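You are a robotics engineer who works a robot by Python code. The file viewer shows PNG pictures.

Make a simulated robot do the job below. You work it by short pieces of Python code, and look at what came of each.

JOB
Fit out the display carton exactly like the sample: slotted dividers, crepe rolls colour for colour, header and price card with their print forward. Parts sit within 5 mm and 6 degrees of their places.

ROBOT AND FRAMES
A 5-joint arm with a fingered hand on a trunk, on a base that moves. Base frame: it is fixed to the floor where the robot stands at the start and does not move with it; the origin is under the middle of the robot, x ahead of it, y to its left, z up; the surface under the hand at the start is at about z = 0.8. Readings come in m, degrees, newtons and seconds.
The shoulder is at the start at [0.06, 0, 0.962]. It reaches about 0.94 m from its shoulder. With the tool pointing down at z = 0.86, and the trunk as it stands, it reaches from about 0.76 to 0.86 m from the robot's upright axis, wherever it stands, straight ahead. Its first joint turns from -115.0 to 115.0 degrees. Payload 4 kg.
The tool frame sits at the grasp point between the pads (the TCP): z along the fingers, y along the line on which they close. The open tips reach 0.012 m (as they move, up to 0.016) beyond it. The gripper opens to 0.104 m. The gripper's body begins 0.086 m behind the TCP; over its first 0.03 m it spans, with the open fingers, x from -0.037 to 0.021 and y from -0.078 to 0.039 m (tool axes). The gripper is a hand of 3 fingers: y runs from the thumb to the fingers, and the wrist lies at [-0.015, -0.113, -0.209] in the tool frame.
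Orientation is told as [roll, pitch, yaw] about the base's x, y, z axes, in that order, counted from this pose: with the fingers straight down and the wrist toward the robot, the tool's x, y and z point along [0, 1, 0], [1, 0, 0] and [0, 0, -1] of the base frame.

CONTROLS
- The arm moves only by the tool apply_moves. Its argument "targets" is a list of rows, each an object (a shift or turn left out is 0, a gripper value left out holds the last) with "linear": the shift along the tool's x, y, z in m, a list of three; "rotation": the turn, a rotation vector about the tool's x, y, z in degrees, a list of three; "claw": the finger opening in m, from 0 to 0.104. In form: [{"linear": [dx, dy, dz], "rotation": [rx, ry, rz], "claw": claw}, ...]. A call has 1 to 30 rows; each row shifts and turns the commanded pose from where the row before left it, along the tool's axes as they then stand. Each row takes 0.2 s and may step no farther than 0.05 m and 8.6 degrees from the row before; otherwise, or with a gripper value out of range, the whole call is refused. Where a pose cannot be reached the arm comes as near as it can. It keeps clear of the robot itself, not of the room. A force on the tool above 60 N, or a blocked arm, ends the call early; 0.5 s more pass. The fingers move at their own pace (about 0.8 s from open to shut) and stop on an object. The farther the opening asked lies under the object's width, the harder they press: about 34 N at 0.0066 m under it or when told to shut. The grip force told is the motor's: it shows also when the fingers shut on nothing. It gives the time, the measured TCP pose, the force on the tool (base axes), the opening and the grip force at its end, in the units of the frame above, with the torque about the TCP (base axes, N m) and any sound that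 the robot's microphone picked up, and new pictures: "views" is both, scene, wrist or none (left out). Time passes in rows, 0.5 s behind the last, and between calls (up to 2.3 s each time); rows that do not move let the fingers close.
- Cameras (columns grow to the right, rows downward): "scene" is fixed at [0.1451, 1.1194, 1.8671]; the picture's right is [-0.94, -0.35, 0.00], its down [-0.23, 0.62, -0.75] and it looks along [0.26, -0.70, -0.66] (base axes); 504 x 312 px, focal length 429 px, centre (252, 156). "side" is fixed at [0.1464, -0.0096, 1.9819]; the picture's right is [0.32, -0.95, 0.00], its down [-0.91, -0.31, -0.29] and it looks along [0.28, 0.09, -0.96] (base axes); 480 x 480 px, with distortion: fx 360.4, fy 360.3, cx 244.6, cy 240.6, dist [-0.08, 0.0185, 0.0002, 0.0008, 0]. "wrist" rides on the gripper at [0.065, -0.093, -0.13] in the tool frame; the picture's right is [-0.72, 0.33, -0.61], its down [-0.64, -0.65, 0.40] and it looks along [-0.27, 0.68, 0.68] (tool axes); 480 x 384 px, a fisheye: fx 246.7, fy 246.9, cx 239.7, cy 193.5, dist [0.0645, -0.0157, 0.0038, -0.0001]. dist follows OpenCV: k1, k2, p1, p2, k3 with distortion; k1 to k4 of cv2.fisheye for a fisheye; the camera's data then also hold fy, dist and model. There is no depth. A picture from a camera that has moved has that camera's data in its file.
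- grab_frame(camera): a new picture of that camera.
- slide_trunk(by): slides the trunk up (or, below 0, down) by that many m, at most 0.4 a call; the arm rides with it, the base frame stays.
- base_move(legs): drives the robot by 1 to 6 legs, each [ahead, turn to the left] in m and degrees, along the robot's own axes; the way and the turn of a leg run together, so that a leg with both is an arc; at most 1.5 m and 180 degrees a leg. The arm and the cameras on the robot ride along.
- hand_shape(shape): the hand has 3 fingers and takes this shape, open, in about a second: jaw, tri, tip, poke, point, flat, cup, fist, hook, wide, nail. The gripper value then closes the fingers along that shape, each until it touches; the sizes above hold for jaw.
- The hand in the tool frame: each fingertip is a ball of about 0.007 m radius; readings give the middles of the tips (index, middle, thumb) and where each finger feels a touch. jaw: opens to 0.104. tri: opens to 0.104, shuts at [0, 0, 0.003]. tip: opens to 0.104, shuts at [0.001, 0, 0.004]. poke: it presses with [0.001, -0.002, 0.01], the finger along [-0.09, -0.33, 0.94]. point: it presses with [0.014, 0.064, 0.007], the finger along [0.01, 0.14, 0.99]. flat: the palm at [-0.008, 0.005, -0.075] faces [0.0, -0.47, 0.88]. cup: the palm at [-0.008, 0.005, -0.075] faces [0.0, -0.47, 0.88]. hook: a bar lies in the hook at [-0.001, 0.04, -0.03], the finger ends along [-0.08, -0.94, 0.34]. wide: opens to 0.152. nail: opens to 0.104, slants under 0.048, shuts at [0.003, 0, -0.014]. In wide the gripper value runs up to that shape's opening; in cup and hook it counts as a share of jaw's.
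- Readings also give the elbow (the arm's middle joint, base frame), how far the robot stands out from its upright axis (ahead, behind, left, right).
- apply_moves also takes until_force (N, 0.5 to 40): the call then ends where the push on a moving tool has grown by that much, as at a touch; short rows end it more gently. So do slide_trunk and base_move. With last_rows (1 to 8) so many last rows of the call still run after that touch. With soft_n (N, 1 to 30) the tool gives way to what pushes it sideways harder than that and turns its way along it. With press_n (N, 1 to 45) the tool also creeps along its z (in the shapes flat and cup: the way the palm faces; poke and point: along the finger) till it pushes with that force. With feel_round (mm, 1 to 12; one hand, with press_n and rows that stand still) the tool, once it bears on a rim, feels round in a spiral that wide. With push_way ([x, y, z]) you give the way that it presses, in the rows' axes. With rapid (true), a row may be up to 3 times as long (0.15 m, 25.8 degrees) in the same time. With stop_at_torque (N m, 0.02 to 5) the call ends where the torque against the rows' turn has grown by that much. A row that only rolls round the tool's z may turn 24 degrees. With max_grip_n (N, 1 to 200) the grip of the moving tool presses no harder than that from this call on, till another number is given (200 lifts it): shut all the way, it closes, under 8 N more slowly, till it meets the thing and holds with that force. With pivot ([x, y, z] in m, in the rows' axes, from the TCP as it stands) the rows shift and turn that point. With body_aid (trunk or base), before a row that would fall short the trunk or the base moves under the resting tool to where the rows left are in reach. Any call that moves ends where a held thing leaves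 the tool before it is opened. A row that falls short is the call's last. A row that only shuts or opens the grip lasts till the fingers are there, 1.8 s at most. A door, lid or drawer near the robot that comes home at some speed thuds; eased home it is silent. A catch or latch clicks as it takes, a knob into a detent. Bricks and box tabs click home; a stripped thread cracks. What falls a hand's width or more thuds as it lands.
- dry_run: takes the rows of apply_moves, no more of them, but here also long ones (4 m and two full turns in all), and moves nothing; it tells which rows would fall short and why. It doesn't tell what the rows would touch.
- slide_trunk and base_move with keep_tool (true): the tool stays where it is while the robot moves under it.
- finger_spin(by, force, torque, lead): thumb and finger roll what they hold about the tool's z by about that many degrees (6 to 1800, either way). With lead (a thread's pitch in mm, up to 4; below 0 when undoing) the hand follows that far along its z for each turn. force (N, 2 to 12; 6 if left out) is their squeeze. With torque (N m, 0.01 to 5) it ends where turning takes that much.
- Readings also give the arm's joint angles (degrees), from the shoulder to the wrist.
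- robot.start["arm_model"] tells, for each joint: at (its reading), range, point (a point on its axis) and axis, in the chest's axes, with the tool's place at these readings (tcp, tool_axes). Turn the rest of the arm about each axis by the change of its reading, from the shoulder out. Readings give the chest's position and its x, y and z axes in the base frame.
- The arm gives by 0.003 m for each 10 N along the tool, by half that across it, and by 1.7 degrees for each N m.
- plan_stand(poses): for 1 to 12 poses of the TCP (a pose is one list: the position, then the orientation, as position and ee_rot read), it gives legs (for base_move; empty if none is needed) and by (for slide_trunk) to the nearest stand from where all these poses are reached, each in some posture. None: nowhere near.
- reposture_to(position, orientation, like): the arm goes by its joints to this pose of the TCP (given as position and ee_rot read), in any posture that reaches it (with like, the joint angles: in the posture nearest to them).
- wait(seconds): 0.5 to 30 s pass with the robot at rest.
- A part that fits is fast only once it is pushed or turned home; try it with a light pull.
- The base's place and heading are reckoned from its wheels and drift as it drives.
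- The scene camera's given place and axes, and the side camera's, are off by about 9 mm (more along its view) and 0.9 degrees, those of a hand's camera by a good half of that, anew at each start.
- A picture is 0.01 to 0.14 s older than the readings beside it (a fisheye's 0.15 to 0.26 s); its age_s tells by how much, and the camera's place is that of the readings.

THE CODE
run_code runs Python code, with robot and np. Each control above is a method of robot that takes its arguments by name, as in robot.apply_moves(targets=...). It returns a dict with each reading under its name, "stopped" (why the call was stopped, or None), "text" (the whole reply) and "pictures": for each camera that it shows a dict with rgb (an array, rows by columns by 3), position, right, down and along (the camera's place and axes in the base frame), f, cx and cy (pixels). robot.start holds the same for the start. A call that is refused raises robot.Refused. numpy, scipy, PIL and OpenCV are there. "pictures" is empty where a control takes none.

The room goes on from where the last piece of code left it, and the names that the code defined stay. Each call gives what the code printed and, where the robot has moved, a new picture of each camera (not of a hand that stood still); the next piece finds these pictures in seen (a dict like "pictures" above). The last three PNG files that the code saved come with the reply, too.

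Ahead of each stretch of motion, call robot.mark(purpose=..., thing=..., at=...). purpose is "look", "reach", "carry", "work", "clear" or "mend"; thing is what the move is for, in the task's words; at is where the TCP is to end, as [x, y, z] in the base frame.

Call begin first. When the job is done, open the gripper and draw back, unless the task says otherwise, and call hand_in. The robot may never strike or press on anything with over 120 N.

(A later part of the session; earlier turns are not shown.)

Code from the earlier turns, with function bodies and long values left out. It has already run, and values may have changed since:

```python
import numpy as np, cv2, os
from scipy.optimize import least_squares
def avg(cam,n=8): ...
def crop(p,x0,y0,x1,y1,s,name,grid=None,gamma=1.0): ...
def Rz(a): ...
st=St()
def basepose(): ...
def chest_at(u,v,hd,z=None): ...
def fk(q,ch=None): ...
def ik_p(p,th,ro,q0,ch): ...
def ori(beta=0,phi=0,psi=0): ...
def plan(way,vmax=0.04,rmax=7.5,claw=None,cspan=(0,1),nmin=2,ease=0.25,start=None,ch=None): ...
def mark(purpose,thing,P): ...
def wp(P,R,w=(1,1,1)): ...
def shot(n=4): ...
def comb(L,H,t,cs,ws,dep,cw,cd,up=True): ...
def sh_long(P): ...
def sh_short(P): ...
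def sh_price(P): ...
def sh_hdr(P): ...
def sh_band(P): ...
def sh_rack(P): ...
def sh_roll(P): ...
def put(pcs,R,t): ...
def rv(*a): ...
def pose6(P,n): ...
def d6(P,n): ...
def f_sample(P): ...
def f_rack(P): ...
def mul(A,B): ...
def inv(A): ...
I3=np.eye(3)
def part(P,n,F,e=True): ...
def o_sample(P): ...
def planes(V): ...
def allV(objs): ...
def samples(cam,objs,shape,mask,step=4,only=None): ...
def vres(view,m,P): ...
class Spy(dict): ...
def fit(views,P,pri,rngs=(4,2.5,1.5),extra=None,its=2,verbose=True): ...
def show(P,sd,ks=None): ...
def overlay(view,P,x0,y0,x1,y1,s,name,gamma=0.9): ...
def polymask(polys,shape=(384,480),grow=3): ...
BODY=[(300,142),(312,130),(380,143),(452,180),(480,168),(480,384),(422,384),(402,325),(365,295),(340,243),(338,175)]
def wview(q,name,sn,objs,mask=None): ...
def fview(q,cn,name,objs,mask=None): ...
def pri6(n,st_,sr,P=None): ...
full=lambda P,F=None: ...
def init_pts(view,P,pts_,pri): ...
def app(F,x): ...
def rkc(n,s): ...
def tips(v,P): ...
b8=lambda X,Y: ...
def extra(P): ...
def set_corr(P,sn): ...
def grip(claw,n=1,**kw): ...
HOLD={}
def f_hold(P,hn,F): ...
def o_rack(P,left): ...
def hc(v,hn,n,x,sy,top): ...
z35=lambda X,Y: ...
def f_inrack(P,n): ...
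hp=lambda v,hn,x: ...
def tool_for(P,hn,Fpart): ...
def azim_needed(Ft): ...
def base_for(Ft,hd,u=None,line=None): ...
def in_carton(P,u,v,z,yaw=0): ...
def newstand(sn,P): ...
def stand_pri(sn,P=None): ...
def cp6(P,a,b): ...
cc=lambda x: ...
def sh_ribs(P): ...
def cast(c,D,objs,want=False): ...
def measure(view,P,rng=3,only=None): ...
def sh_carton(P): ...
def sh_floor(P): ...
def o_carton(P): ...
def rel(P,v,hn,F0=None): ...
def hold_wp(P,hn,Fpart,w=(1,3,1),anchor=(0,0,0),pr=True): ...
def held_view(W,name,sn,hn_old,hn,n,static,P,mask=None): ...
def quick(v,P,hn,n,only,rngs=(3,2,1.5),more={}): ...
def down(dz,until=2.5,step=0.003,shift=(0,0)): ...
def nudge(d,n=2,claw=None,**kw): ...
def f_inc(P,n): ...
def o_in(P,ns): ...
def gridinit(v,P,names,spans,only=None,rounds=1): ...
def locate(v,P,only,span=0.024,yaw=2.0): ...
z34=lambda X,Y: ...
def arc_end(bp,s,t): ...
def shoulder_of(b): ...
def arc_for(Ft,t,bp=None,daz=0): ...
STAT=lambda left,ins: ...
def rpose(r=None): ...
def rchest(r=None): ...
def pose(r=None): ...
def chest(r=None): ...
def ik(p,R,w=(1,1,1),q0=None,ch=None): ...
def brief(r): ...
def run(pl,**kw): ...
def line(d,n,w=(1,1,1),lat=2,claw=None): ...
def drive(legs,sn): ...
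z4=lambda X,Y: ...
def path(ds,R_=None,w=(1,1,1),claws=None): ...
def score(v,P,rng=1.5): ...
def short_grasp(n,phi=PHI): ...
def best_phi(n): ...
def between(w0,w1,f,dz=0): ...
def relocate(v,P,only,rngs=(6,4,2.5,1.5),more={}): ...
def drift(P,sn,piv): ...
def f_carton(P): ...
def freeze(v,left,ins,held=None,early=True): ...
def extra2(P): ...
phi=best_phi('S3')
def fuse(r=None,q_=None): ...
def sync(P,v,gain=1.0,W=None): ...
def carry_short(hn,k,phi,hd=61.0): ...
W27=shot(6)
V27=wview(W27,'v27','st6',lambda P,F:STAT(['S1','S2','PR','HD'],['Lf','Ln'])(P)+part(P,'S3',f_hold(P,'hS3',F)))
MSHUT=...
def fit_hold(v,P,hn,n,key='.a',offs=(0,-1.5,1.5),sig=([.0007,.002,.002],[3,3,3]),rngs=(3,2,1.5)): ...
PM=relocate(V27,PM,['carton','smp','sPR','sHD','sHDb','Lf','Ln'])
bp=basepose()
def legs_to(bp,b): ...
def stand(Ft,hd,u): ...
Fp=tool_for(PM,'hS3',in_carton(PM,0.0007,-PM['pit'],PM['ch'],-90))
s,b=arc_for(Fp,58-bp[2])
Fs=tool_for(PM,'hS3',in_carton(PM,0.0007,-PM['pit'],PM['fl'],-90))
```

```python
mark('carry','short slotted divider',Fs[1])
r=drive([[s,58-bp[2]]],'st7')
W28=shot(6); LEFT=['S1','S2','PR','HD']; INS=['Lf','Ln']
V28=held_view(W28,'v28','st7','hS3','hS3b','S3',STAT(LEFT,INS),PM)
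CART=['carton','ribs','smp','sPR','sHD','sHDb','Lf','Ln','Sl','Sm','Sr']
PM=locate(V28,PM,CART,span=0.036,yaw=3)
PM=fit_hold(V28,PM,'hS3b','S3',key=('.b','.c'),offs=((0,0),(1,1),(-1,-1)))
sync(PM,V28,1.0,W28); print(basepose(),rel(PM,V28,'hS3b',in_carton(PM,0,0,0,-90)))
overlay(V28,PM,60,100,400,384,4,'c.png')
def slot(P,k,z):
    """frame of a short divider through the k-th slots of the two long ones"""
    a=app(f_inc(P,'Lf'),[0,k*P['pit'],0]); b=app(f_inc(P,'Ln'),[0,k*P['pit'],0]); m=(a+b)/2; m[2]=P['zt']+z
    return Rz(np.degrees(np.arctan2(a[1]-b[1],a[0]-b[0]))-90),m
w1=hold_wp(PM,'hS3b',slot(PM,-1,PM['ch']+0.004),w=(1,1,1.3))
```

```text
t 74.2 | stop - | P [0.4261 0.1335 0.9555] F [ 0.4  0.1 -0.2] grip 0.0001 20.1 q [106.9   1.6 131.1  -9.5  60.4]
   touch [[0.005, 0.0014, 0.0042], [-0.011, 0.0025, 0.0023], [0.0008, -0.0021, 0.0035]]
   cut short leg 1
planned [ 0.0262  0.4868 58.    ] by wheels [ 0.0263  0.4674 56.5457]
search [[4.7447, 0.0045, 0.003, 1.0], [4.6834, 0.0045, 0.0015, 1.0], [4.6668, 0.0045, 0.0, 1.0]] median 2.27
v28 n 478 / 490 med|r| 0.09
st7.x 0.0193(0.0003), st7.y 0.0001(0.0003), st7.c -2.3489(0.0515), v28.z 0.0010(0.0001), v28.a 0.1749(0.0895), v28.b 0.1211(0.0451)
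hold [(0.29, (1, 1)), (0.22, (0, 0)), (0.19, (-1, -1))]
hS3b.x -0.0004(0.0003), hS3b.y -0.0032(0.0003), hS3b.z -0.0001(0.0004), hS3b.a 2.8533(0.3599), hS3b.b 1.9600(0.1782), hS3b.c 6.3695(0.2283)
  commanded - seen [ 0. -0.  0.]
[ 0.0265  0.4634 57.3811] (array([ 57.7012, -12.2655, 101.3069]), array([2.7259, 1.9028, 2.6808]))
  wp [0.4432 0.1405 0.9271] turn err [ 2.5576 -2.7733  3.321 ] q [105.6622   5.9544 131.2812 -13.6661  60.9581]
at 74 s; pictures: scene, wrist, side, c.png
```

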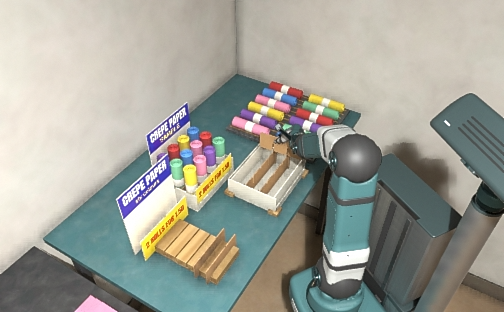

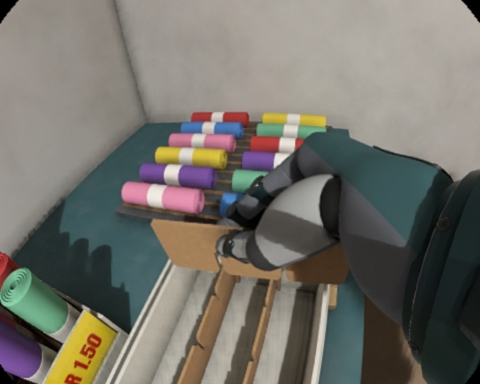

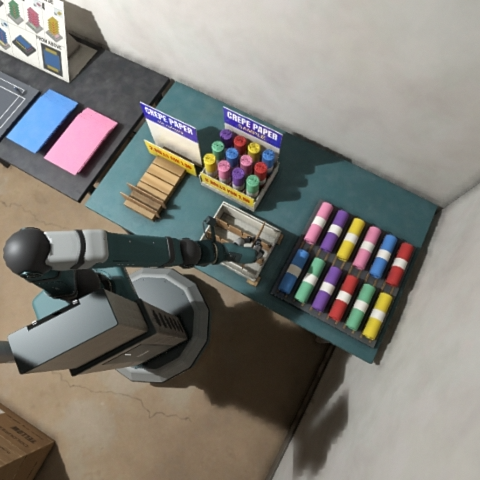

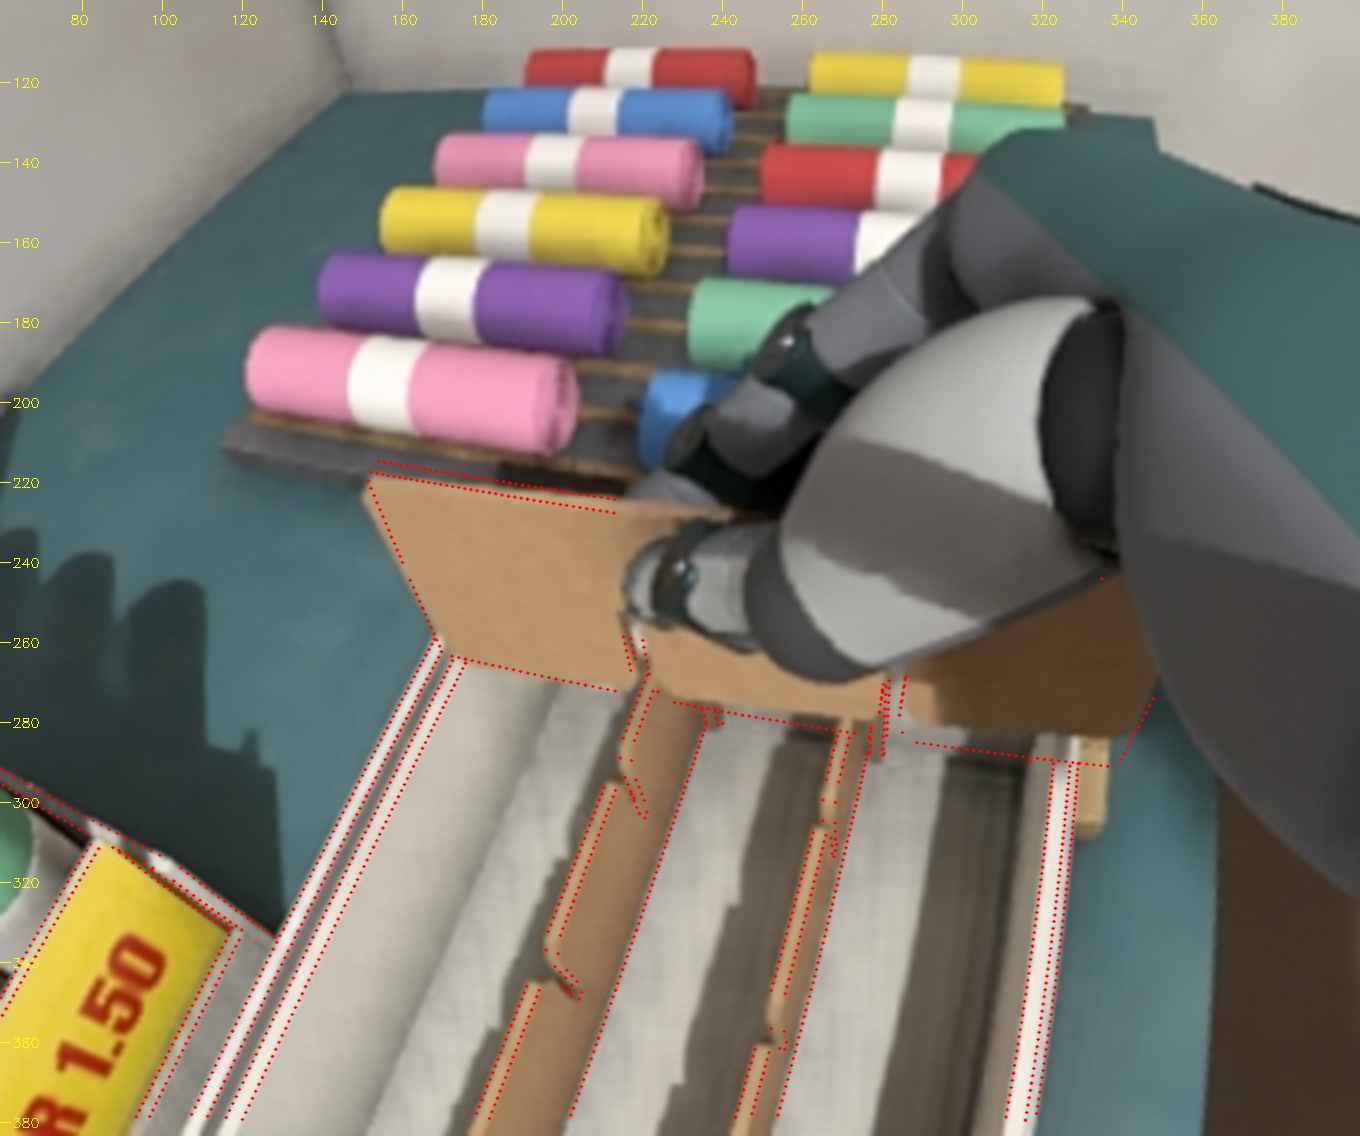

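```python
print(st.r['text'])
cp6(PM,'hS3','hS3b')
PM=fit_hold(V28,PM,'hS3b','S3',key=('.b','.c'),offs=((0,5),(0,8),(-3,5),(-3,8),(3,8),(0,11),(-3,11)),rngs=(5,3,2,1.5))
print(rel(PM,V28,'hS3b',in_carton(PM,0,0,0,-90)))
overlay(V28,PM,120,170,380,330,5,'c.png')
W28b=shot(6); print(np.abs(W28b['f32']-W28['f32'])[200:300,140:360].mean())
```

```text
t: 74.2
position: [0.4438, 0.0764, 0.9555]
ee_rot: [46.7, -0.1, -101.5]
ft_force: [0.4, 0.0, -0.2]
torque: [-0.01, -0.02, -0.02]
grip_width: 0.0001
grip_force: 20.1
shape: jaw
fingertips: [[0.0058, 0.0053, 0.0038], [-0.0105, 0.0069, 0.0033], [-0.0013, -0.006, 0.0017]]
touch: [[0.005, 0.0014, 0.0042], [-0.011, 0.0025, 0.0023], [0.0008, -0.0021, 0.0035]]
joint angles: [106.9, 1.6, 0.0, 131.1, 0.0, -9.5, 60.4]
elbow: [0.154, 0.4625, 1.296]
trunk travel left (down, up): [-0.475, 0.515]
robot x, y, heading: [0.0906, 0.4555, 49.2]
stands out: [0.286, 0.286, 0.326, 0.535]
chest position: [0.0888, 0.4576, 0.9622]
chest axes: [[0.6512, 0.7589, 0.0], [-0.7589, 0.6512, 0.0], [0.0, 0.0, 1.0]]
cut short: leg 1
hold [(0.8, (-3, 8)), (0.8, (0, 8)), (0.8, (0, 5)), (0.8, (-3, 5)), (0.79, (0, 11)), (0.79, (3, 8)), (0.73, (-3, 11))]
hS3b.x -0.0005(0.0002), hS3b.y -0.0007(0.0003), hS3b.z 0.0015(0.0002), hS3b.a -1.3975(0.3153), hS3b.b 0.6193(0.1195), hS3b.c 7.1766(0.1789)
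(array([ 59.1794, -13.847 , 103.5807]), array([-1.5637,  0.7013,  3.4902]))
2.1975603
at 74 s; pictures: c.png
```

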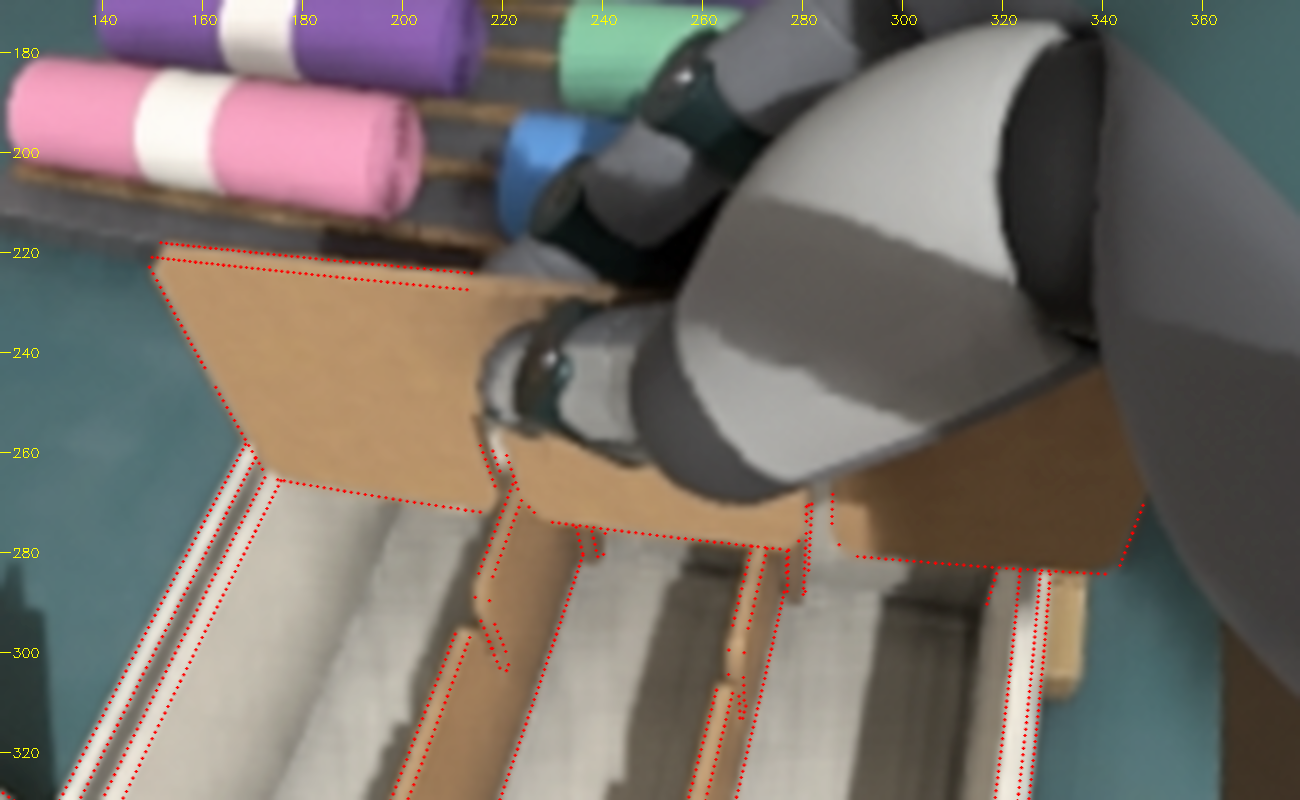

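```python
Fp=tool_for(PM,'hS3b',slot(PM,-1,0.04)); s,b=arc_for(Fp,-6,daz=-0.3); print('leg dist',np.hypot(0.355-b[0],0.667-b[1]))
print([ik(*tool_for(PM,'hS3b',slot(PM,-1,z))[::-1],ch=chest_at(*b))[0] for z in(0.01,0.1)])
```

```text
arc 0.039 -6 ends [ 0.0493  0.4951 51.3811] az -52.45 q [103.7281  11.097  133.9817 -23.4666  61.3784]
leg dist 0.35073947534420735
[array([103.728 ,  15.7628, 134.6701, -28.8208,  61.3785]), array([103.7282,   3.0433, 131.1587, -12.59  ,  61.3784])]
at 74 s; pictures: none, as the robot has not moved
```

```python
r=drive([[s,-6]],'st8')
W29=shot(6)
V29=held_view(W29,'v29','st8','hS3b','hS3c','S3',STAT(LEFT,INS),PM)
PM=locate(V29,PM,CART,span=0.012,yaw=1.5)
PM=fit_hold(V29,PM,'hS3c','S3',key=('.a','.c'),offs=((0,0),(-1,2),(1,-2),(-2,4)),rngs=(4,2,1.5))
sync(PM,V29,1.0,W29); print(basepose(),rel(PM,V29,'hS3c',slot(PM,-1,0)))
overlay(V29,PM,60,100,400,384,4,'c.png')
w1=hold_wp(PM,'hS3c',slot(PM,-1,PM['ch']+0.004),w=(1,2,1.5))
```

```text
t 75.2 | stop - | P [0.4178 0.1291 0.9542] F [ 0.2  0.5 -0.5] grip 0.0001 20.0 q [106.9   1.5 131.1  -9.6  60.4]
   touch [[0.0049, 0.0012, 0.0047], [-0.011, 0.0011, 0.002], [0.0006, -0.0017, 0.0032]]
planned [ 0.0493  0.4951 51.3811] by wheels [ 0.0517  0.4961 51.3143]
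search [[4.6501, -0.0, 0.0015, -0.5], [4.6266, -0.0, -0.0, 0.0], [4.6197, -0.0, -0.0, -0.5]] median 2.99
v29 n 476 / 501 med|r| 0.1
st8.x 0.0237(0.0003), st8.y 0.0007(0.0003), st8.c -2.6235(0.0496), v29.z -0.0008(0.0001), v29.a 0.1327(0.0897), v29.b -0.0812(0.0498)
hold [(0.73, (-1, 2)), (0.72, (0, 0)), (0.72, (1, -2)), (0.17, (-2, 4))]
hS3c.x -0.0002(0.0002), hS3c.y -0.0017(0.0003), hS3c.z 0.0016(0.0002), hS3c.a -0.0212(0.3140), hS3c.b 1.8501(0.1253), hS3c.c 6.1265(0.1784)
  commanded - seen [ 0. -0.  0.]
[ 0.0518  0.4964 51.2747] (array([ 10.9467, -26.6516, 103.4271]), array([-0.1624,  1.7777, -4.0379]))
  wp [0.4444 0.1428 0.925 ] turn err [-0.1554  0.0507 -0.1816] q [103.7952   6.3838 132.5976 -17.4461  59.1605]
at 75 s; pictures: scene, wrist, side, c.png
```

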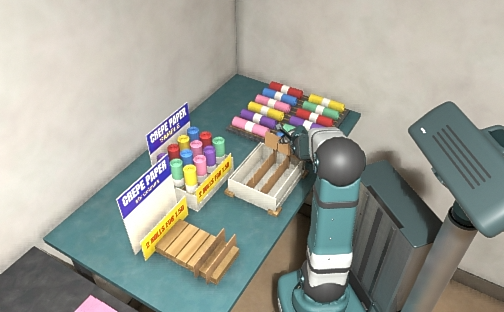

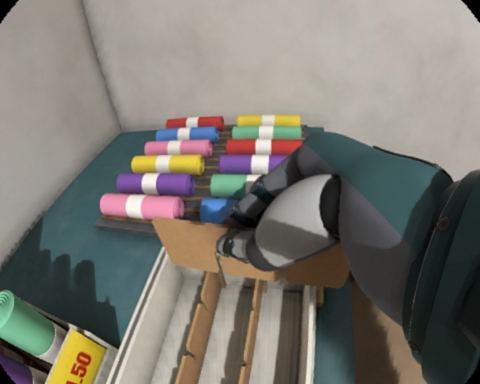

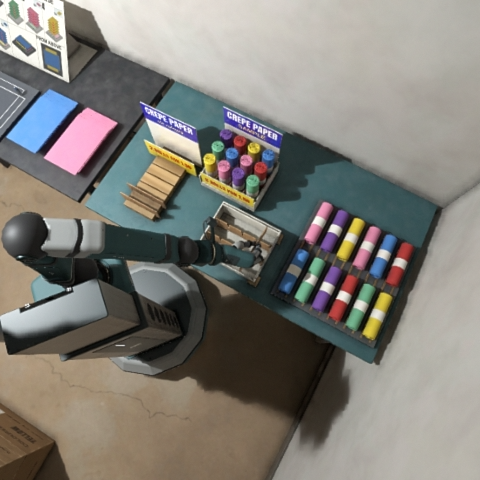

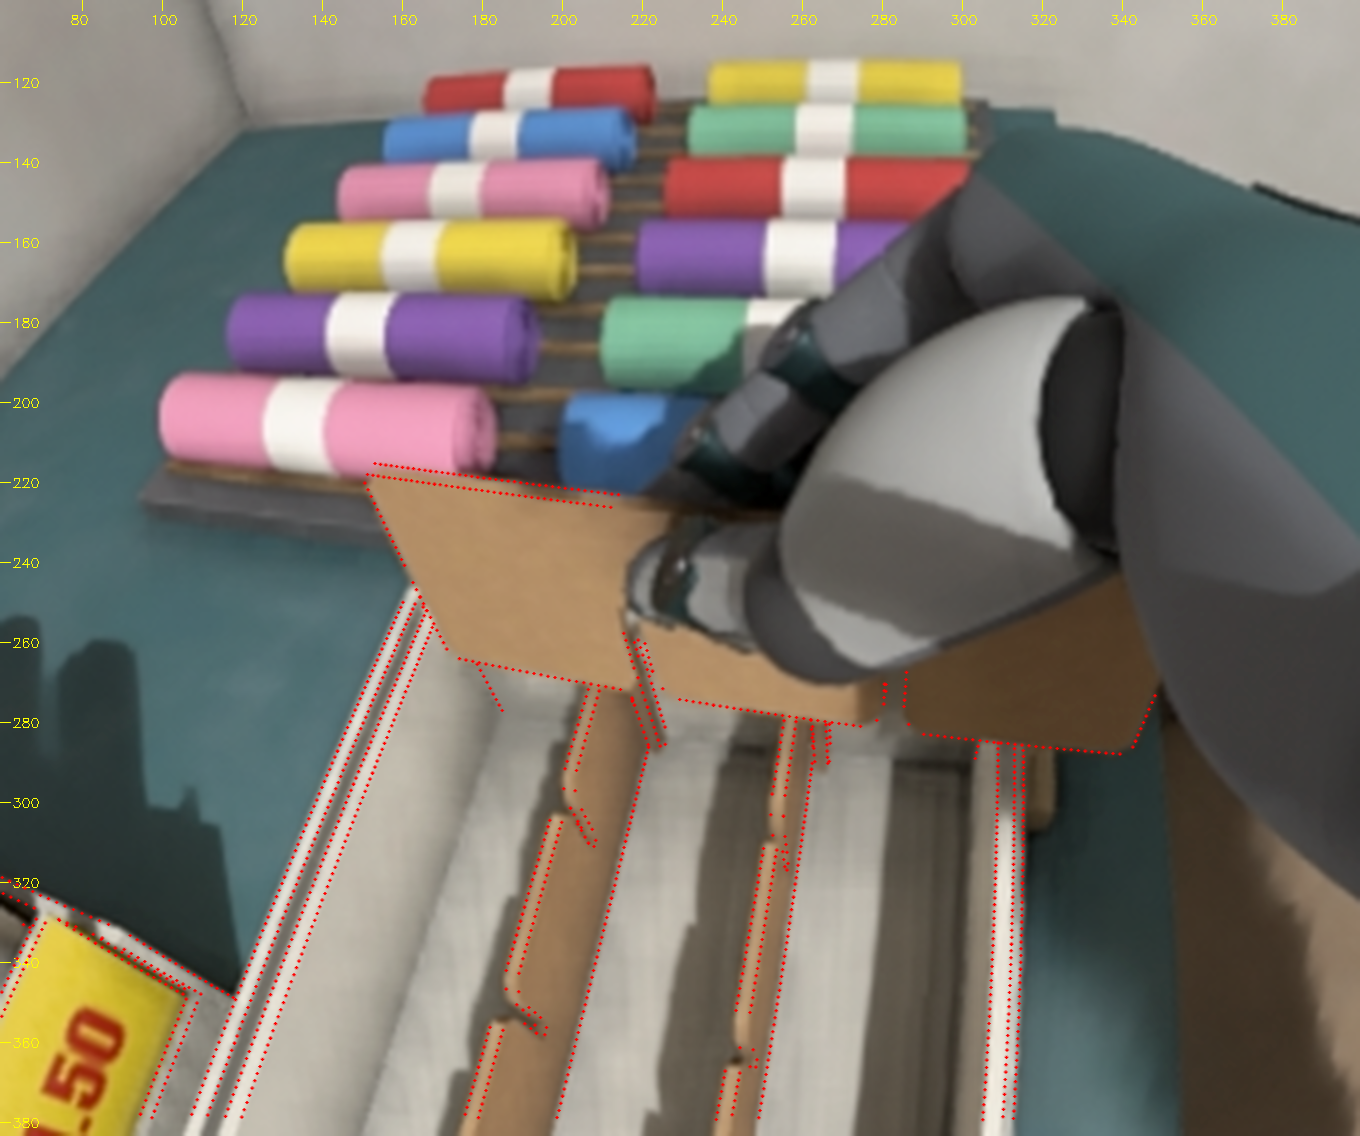

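```python
def goto(w_,via=(),vmax=0.02,rmax=4,tail=0.004,**kw):
    """smooth move that ends with a short slow stretch straight down"""
    way=list(via)
    if tail: way.append((w_[0]+[0,0,tail],ik_p(w_[0]+[0,0,tail],w_[1][1:4].sum(),w_[1][4],w_[1],chest())[0]))
    else: way.append(w_)
    cl=kw.pop('claw',None); cs=kw.pop('cspan',(0,1))
    poses,claws,J=plan(way,vmax=vmax,rmax=rmax,nmin=2,claw=cl,cspan=cs)
    if tail:
        for f in(0.4,0.0):
            p=w_[0]+[0,0,tail*f]; q=ik_p(p,w_[1][1:4].sum(),w_[1][4],w_[1],chest())[0]; poses.append((p,fk(q)[1])); claws.append(claws[-1]); J.append(q)
    return run((poses,claws,J),**kw)
NV=[30]
def look_held(hn,n,sn,only,prev=None,key=('.a','.c'),offs=((0,0),(-1,1.5),(1,-1.5)),more={},gain=0.5,box=(100,130,380,384,4.5),F0=None):
    global PM
    W=shot(6); name='v%d'%NV[0]; NV[0]+=1; hn2=hn.split('_')[0]+'_'+name
    v=held_view(W,name,sn,hn,hn2,n,STAT(list(LEFT),list(INS)),PM); v['W_']=W
    if prev is not None: cp6(PM,prev['name'],name)
    PM=relocate(v,PM,only,rngs=(4,2.5,1.5),more=more)
    PM=fit_hold(v,PM,hn2,n,key=key,offs=offs,rngs=(4,2,1.5))
    sync(PM,v,gain,W); overlay(v,PM,*box,'c.png')
    if F0 is not None: print('REL',*[np.round(x,2) for x in rel(PM,v,hn2,F0)])
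    return v,hn2
r=goto(w1,vmax=0.015)
V,HN=look_held('hS3c','S3','st8',CART,V29,F0=slot(PM,-1,0))
```

```text
t 77.3 | stop - | P [0.4455 0.1432 0.9239] F [-0.4 -0.7 -0.2] grip 0.0001 20.0 q [103.6   6.7 132.6 -17.8  59.4]
   touch [[0.0054, 0.0008, 0.0037], [-0.0095, 0.002, 0.002], [0.0, -0.0023, 0.0023]]
   err mm [ 1.1  0.4 -1.1] deg [-0.03 -0.3  -0.34] rows 6
v30 n 435 / 462 med|r| 0.11
v30.x -0.0011(0.0001), v30.y 0.0002(0.0002), v30.z -0.0010(0.0001), v30.a 0.3021(0.0832), v30.b -0.0432(0.0490), v30.c -0.1502(0.0412)
hand vs plan [ 0.2  0.2 -1.8] [ 0.07 -0.26 -0.01]
hold [(0.75, (-1, 1.5)), (0.74, (1, -1.5)), (0.74, (0, 0))]
hS3c_v30.x -0.0000(0.0002), hS3c_v30.y -0.0014(0.0003), hS3c_v30.z 0.0013(0.0003), hS3c_v30.a -0.2145(0.3854), hS3c_v30.b 1.9205(0.1314), hS3c_v30.c 6.1383(0.2186)
  commanded - seen [-0.6 -0.1  0.6]
REL [-0.15  0.59 71.5 ] [ 0.02 -0.   -0.19]
at 77 s; pictures: scene, wrist, side, c.png
```

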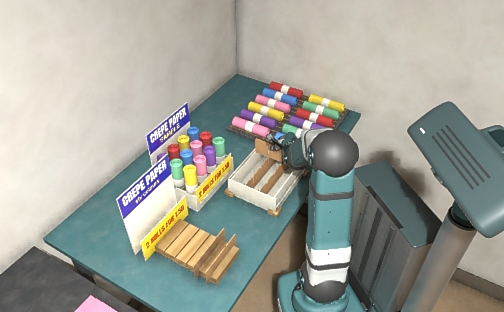

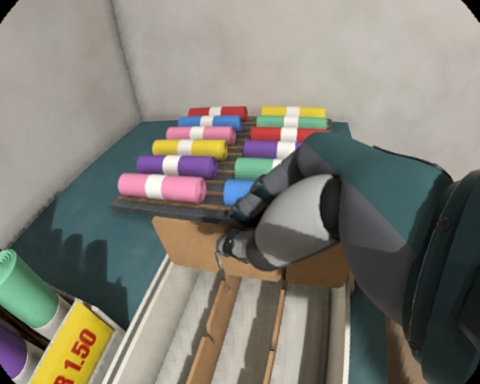

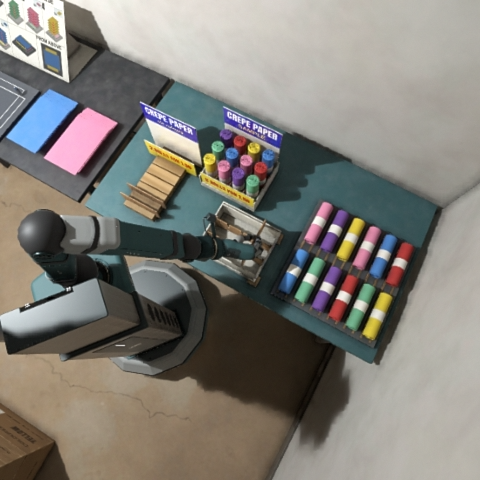

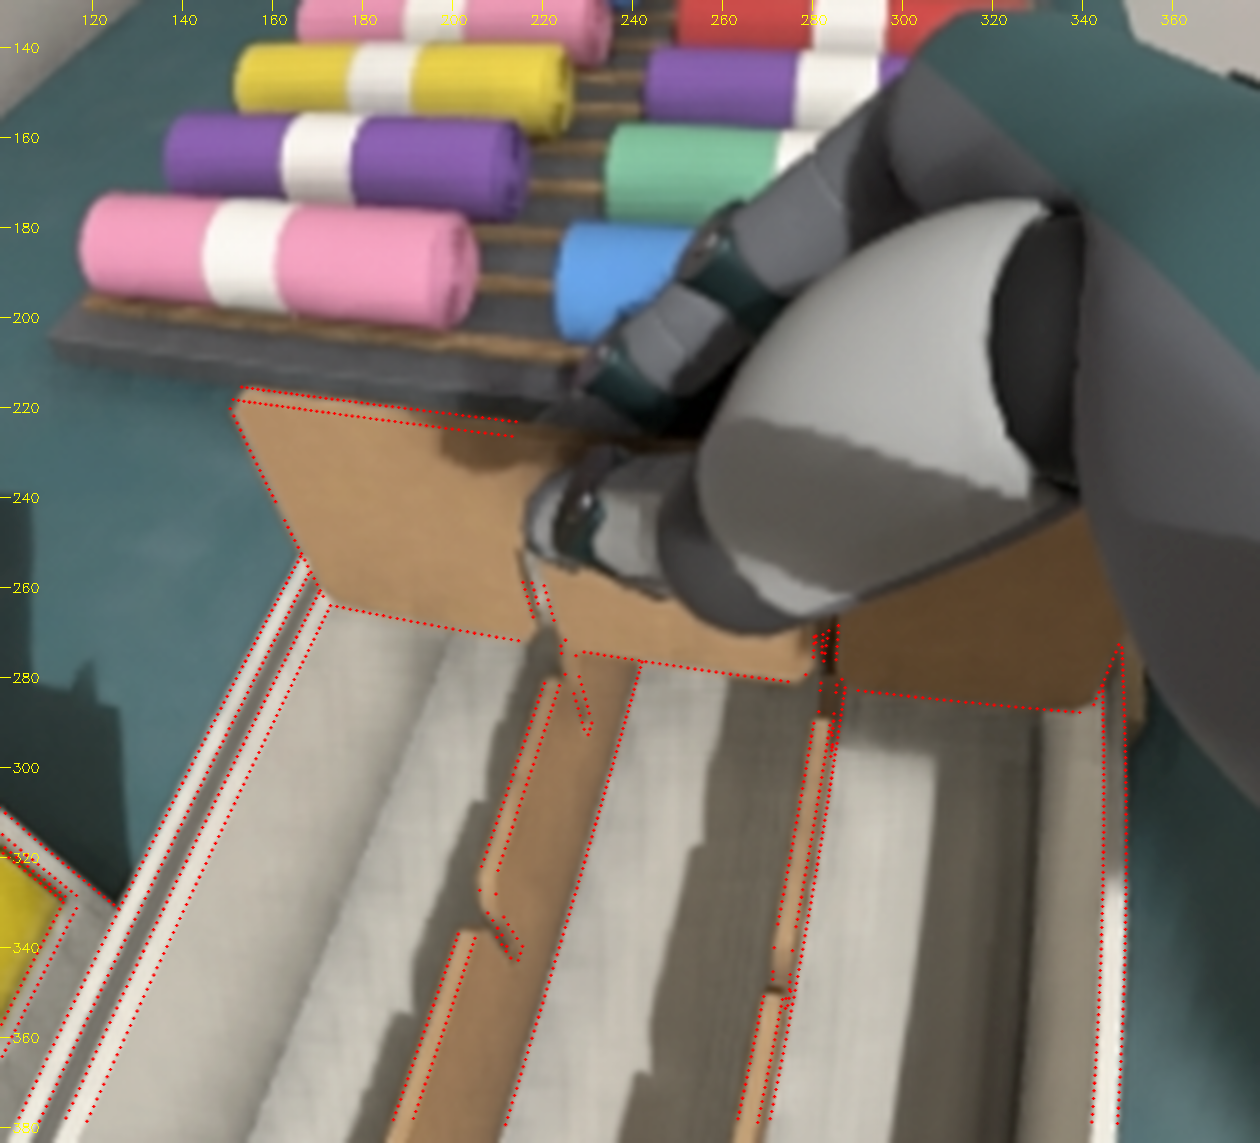

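```python
def slide_in(hn,Ff,z0,z1,w=(1,2,1.5),until=2.5,step=0.005,anchor=(0,0,0)):
    """Ff(z) gives the part's frame; sideways error is taken out in the first two rows"""
    zs=[z0-0.0003,z0-0.0012,z0-0.003]+list(np.linspace(z0-0.003,z1+0.002,int(np.ceil((z0-0.005-z1)/step))+1)[1:])+[z1]
    w0=hold_wp(PM,hn,Ff(z0),w=w,anchor=anchor); P_,R_=pose(); poses=[];J=[]; q=w0[1]; print('  correction mm',np.round((w0[0]-P_)*1e3,1))
    for i,z in enumerate(zs):
        f=0.6 if i==0 else 1; p=w0[0]+[0,0,z-z0]; p=p-(1-f)*np.r_[(w0[0]-P_)[:2],0]; qq=st.q+f*(w0[1]-st.q)
        q=ik_p(p,qq[1:4].sum(),qq[4],q,chest())[0]; poses.append((p,fk(q)[1])); J.append(q)
    return run((poses,[None]*len(poses),J),until_force=until)
SL=lambda k,dy=-0.0004:(lambda z:mul(slot(PM,k,z),(I3,np.array([0,dy,0]))))
r=slide_in(HN,SL(-1),0.072,PM['fl']+0.007)
V,HN=look_held(HN,'S3','st8',CART,V,F0=slot(PM,-1,0))
```

```text
wp [0.4437 0.143  0.9237] turn err [-0.1517  0.0494 -0.1784] q [103.7756   6.5205 132.7305 -17.8828  59.2722] 
  correction mm [-0.4  0.  -0.1]
t 79.0 | stop stopped in row 6: the force on the tool changed by as much a | P [0.4435 0.1452 0.9163] F [ 0.7 -0.3  0.4] grip 0.0001 20.5 q [103.6   7.2 133.1 -18.9  59.5]
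   touch [[0.011, 0.0001, 0.0033], [-0.0111, 0.0026, 0.0032], [0.003, -0.002, 0.003]]
   err mm [-0.2  2.2 54.2] deg [ 0.15 -0.12 -0.33] rows 16
v31 n 450 / 482 med|r| 0.1
v31.x 0.0007(0.0001), v31.y 0.0000(0.0002), v31.z -0.0007(0.0001), v31.a 0.3114(0.0750), v31.b -0.0100(0.0451), v31.c -0.3124(0.0340)
hand vs plan [1.  0.6 0.1] [-0.08 -0.02  0.09]
hold [(0.61, (-1, 1.5)), (0.42, (1, -1.5)), (0.32, (0, 0))]
hS3c_v31.x -0.0023(0.0004), hS3c_v31.y -0.0015(0.0007), hS3c_v31.z 0.0060(0.0005), hS3c_v31.a 3.0433(0.4632), hS3c_v31.b -2.3675(0.1901), hS3c_v31.c 8.5484(0.2674)
  commanded - seen [0.2 0.1 0.2]
REL [-0.15  4.09 70.07] [ 3.02 -4.48  2.39]
at 79 s; pictures: scene, wrist, side, c.png
```

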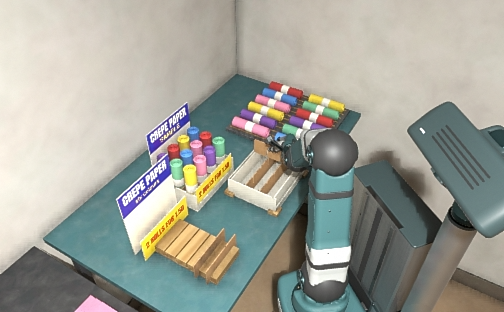

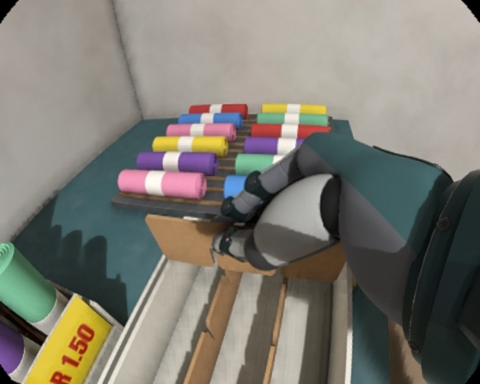

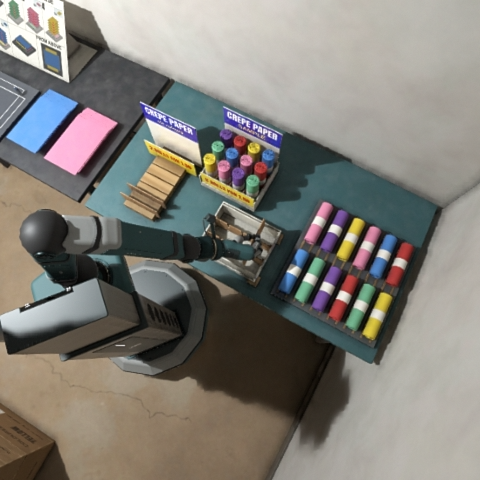

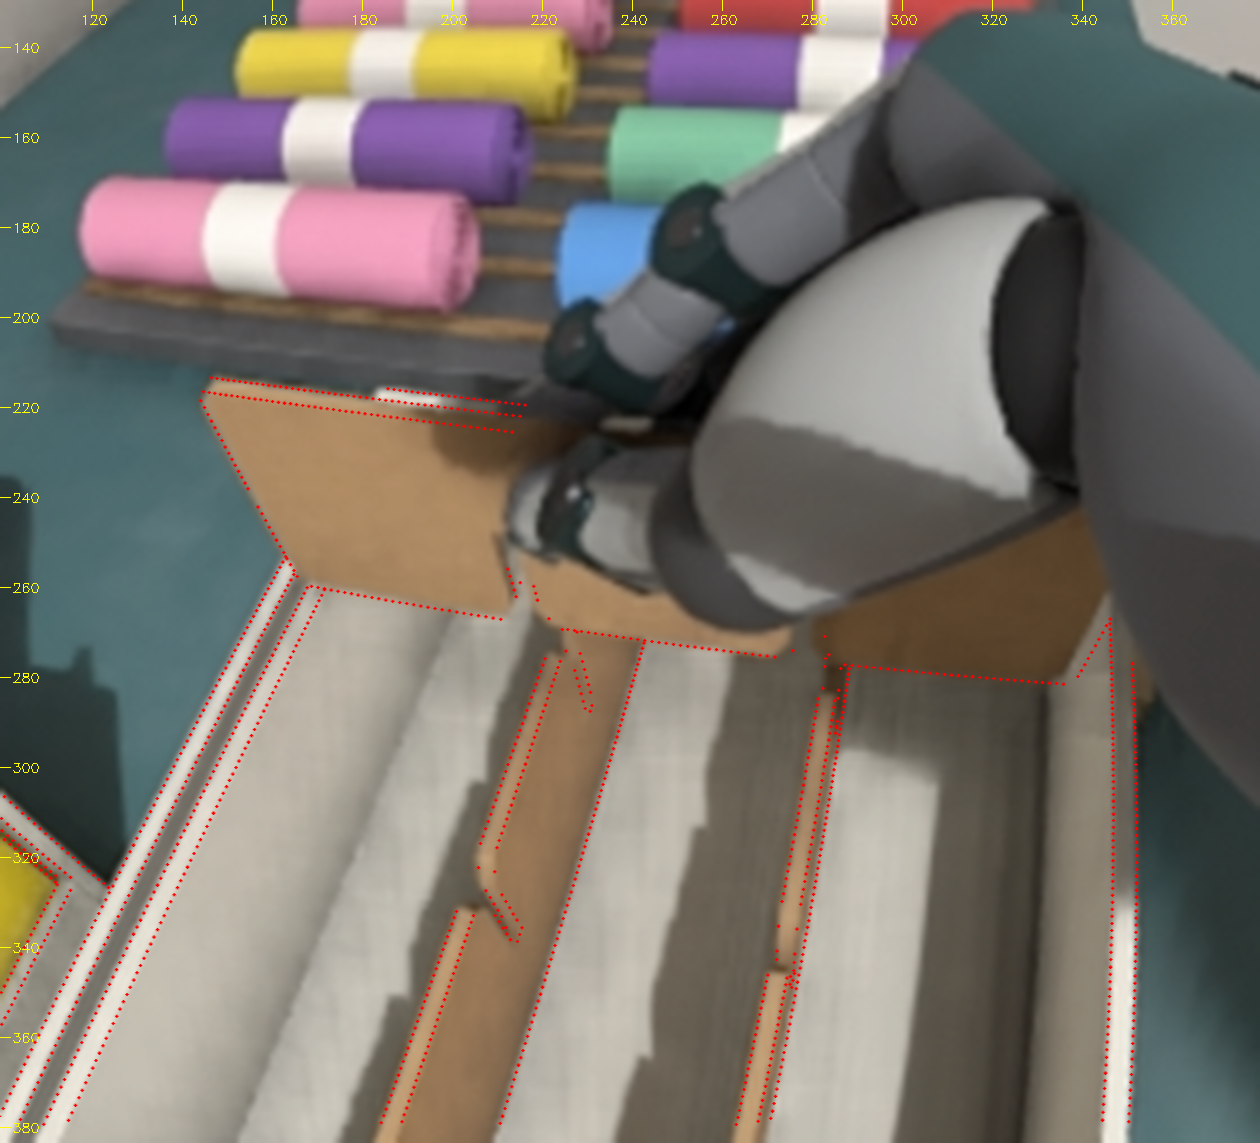

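```python
V30=None
print('hand now',V['tool'](PM)[1],V['r']['fingertips'])
mark('mend','short slotted divider',pose()[0]+[-0.002,0,0.007])
Vprev=V; HNprev=HN
r=run(path([[0,0,.003],[-.001,0,.006],[-.002,0,.007]]))
V,HN=look_held(HN,'S3','st8',CART,V,offs=((0,0,0),(-2,2,-1),(-3,4,-2),(0,2,0),(-3,0,0)),key=('.a','.b','.c'),F0=slot(PM,-1,0))
print(st.r['fingertips'])
crop(V['W_'],140,225,240,305,11,'a.png',10,0.9); crop(V['W_'],265,240,365,320,11,'b.png',10,0.6);
```

```text
hand now [0.445  0.1453 0.9175] [[0.0116, 0.0046, 0.0038], [-0.0105, 0.0069, 0.0033], [0.0025, -0.0063, 0.0035]]
t 80.1 | stop - | P [0.4446 0.1436 0.9254] F [-1.1 -1.   1. ] grip 0.0001 20.0 q [103.8   6.1 132.9 -17.5  58.9]
   touch [[0.0074, 0.0011, 0.004], [-0.01, 0.0008, 0.0012], [0.002, -0.0021, 0.0031]]
   err mm [ 1.5 -1.8  0.7] deg [-0.17  0.46 -0.15] rows 3
v32 n 436 / 467 med|r| 0.11
v32.x -0.0014(0.0001), v32.y -0.0016(0.0002), v32.z -0.0010(0.0001), v32.a 0.2870(0.0858), v32.b 0.1717(0.0487), v32.c -0.2380(0.0413)
hand vs plan [-0.  -0.1 -0.7] [-0.17  0.3   0.23]
hold [(0.74, (-2, 2, -1)), (0.74, (-3, 4, -2)), (0.74, (0, 2, 0)), (0.74, (0, 0, 0)), (0.35, (-3, 0, 0))]
hS3c_v32.x -0.0004(0.0002), hS3c_v32.y 0.0000(0.0003), hS3c_v32.z 0.0028(0.0003), hS3c_v32.a 0.5800(0.3406), hS3c_v32.b 3.8237(0.1306), hS3c_v32.c 3.9958(0.1889)
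  commanded - seen [-0.1  0.2 -0.1]
REL [-4.58  1.23 73.59] [ 0.64  1.61 -2.08]
[[0.0073, 0.0045, 0.0038], [-0.01, 0.0067, 0.0031], [0.0025, -0.0063, 0.0035]]
at 80 s; pictures: scene, wrist, side, c.png, a.png, b.png
```

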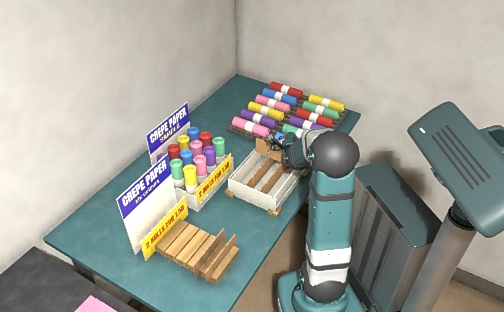

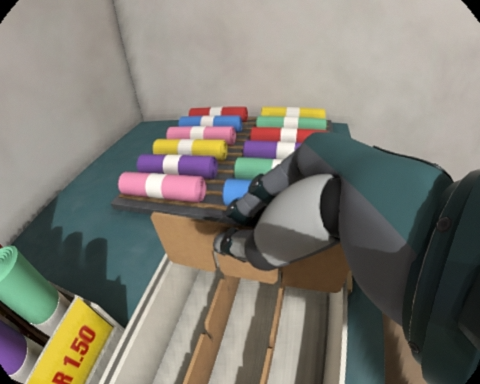

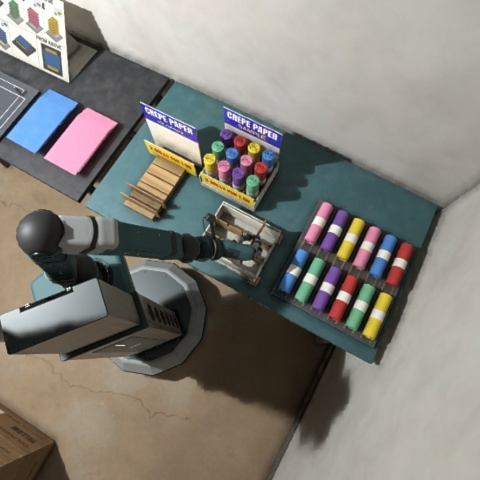

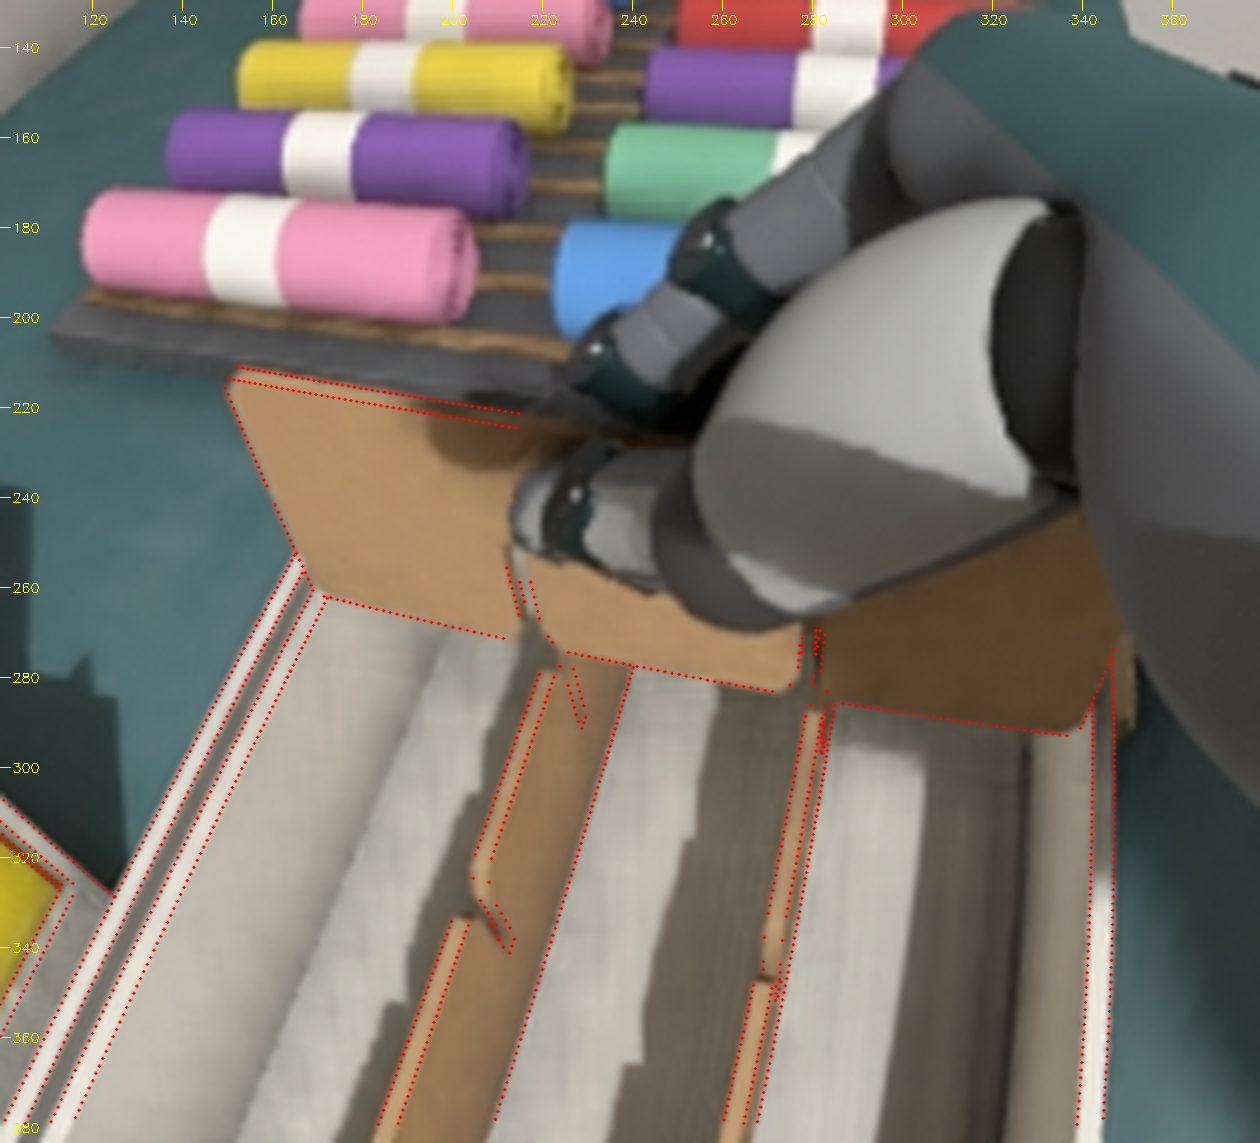

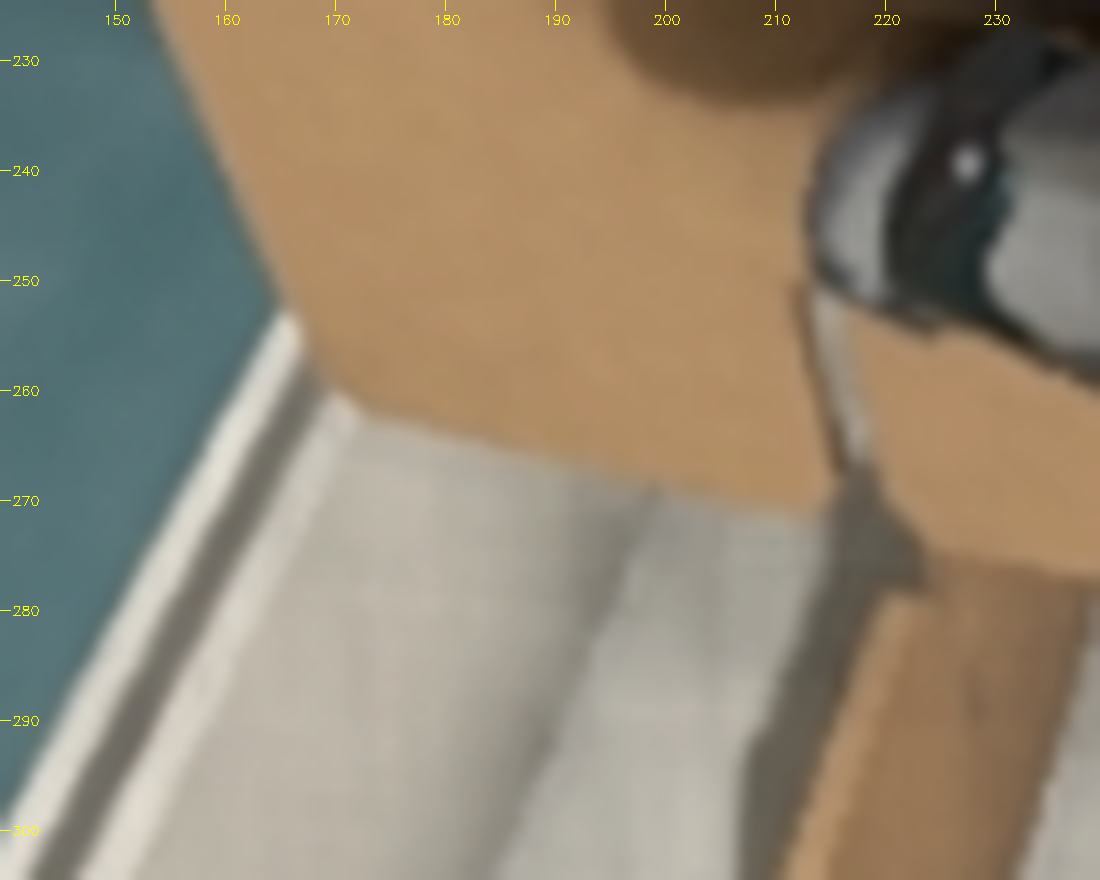

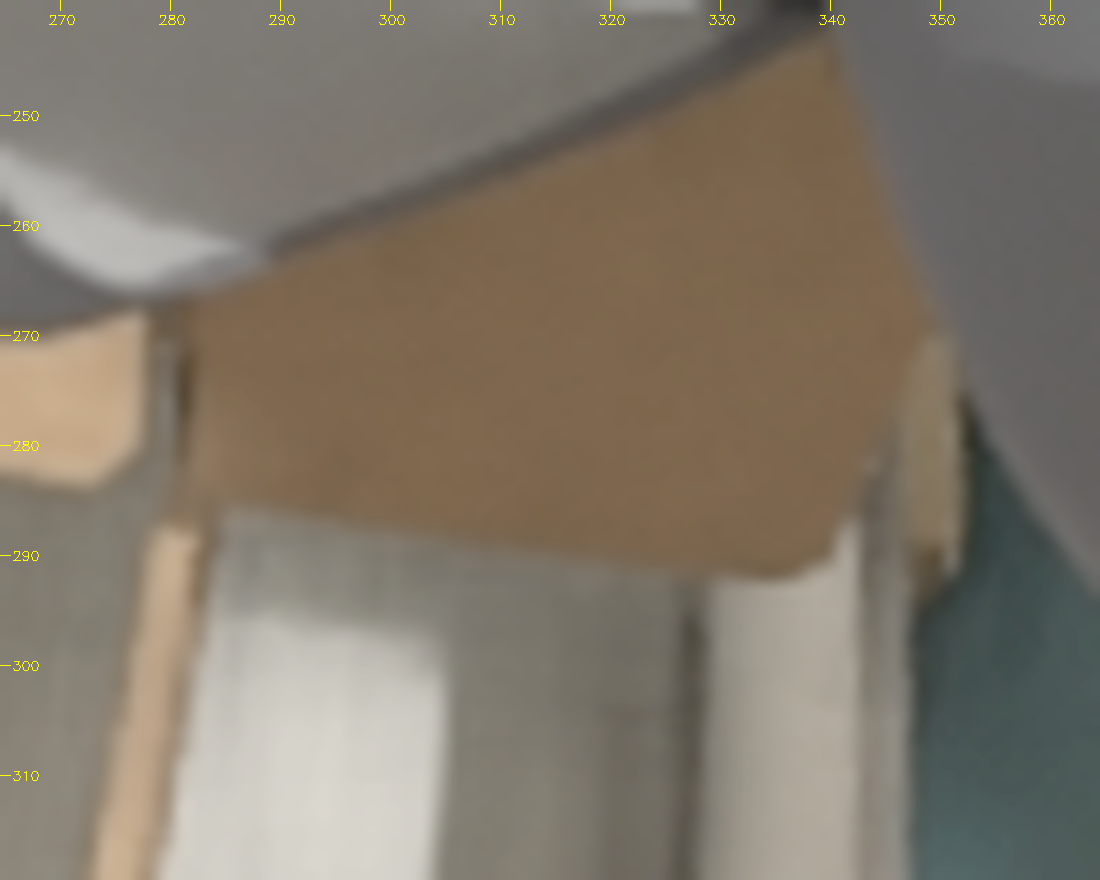

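```python
import inspect, time
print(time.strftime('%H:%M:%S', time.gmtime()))
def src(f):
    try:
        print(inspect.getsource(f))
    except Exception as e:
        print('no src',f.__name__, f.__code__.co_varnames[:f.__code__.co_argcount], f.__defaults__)
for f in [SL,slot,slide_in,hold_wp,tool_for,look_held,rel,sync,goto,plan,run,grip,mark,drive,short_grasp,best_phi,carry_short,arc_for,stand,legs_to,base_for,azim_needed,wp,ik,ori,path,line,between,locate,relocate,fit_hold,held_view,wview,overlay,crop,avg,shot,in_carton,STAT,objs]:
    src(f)
print(st)
print(pose())
```

```text
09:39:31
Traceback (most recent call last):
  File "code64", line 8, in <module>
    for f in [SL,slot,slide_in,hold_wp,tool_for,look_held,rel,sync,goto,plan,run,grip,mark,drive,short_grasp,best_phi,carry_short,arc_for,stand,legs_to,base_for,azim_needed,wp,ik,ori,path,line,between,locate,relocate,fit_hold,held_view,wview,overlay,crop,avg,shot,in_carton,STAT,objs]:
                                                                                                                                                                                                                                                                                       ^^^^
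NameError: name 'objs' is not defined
at 80 s; pictures: none, as the robot has not moved
```

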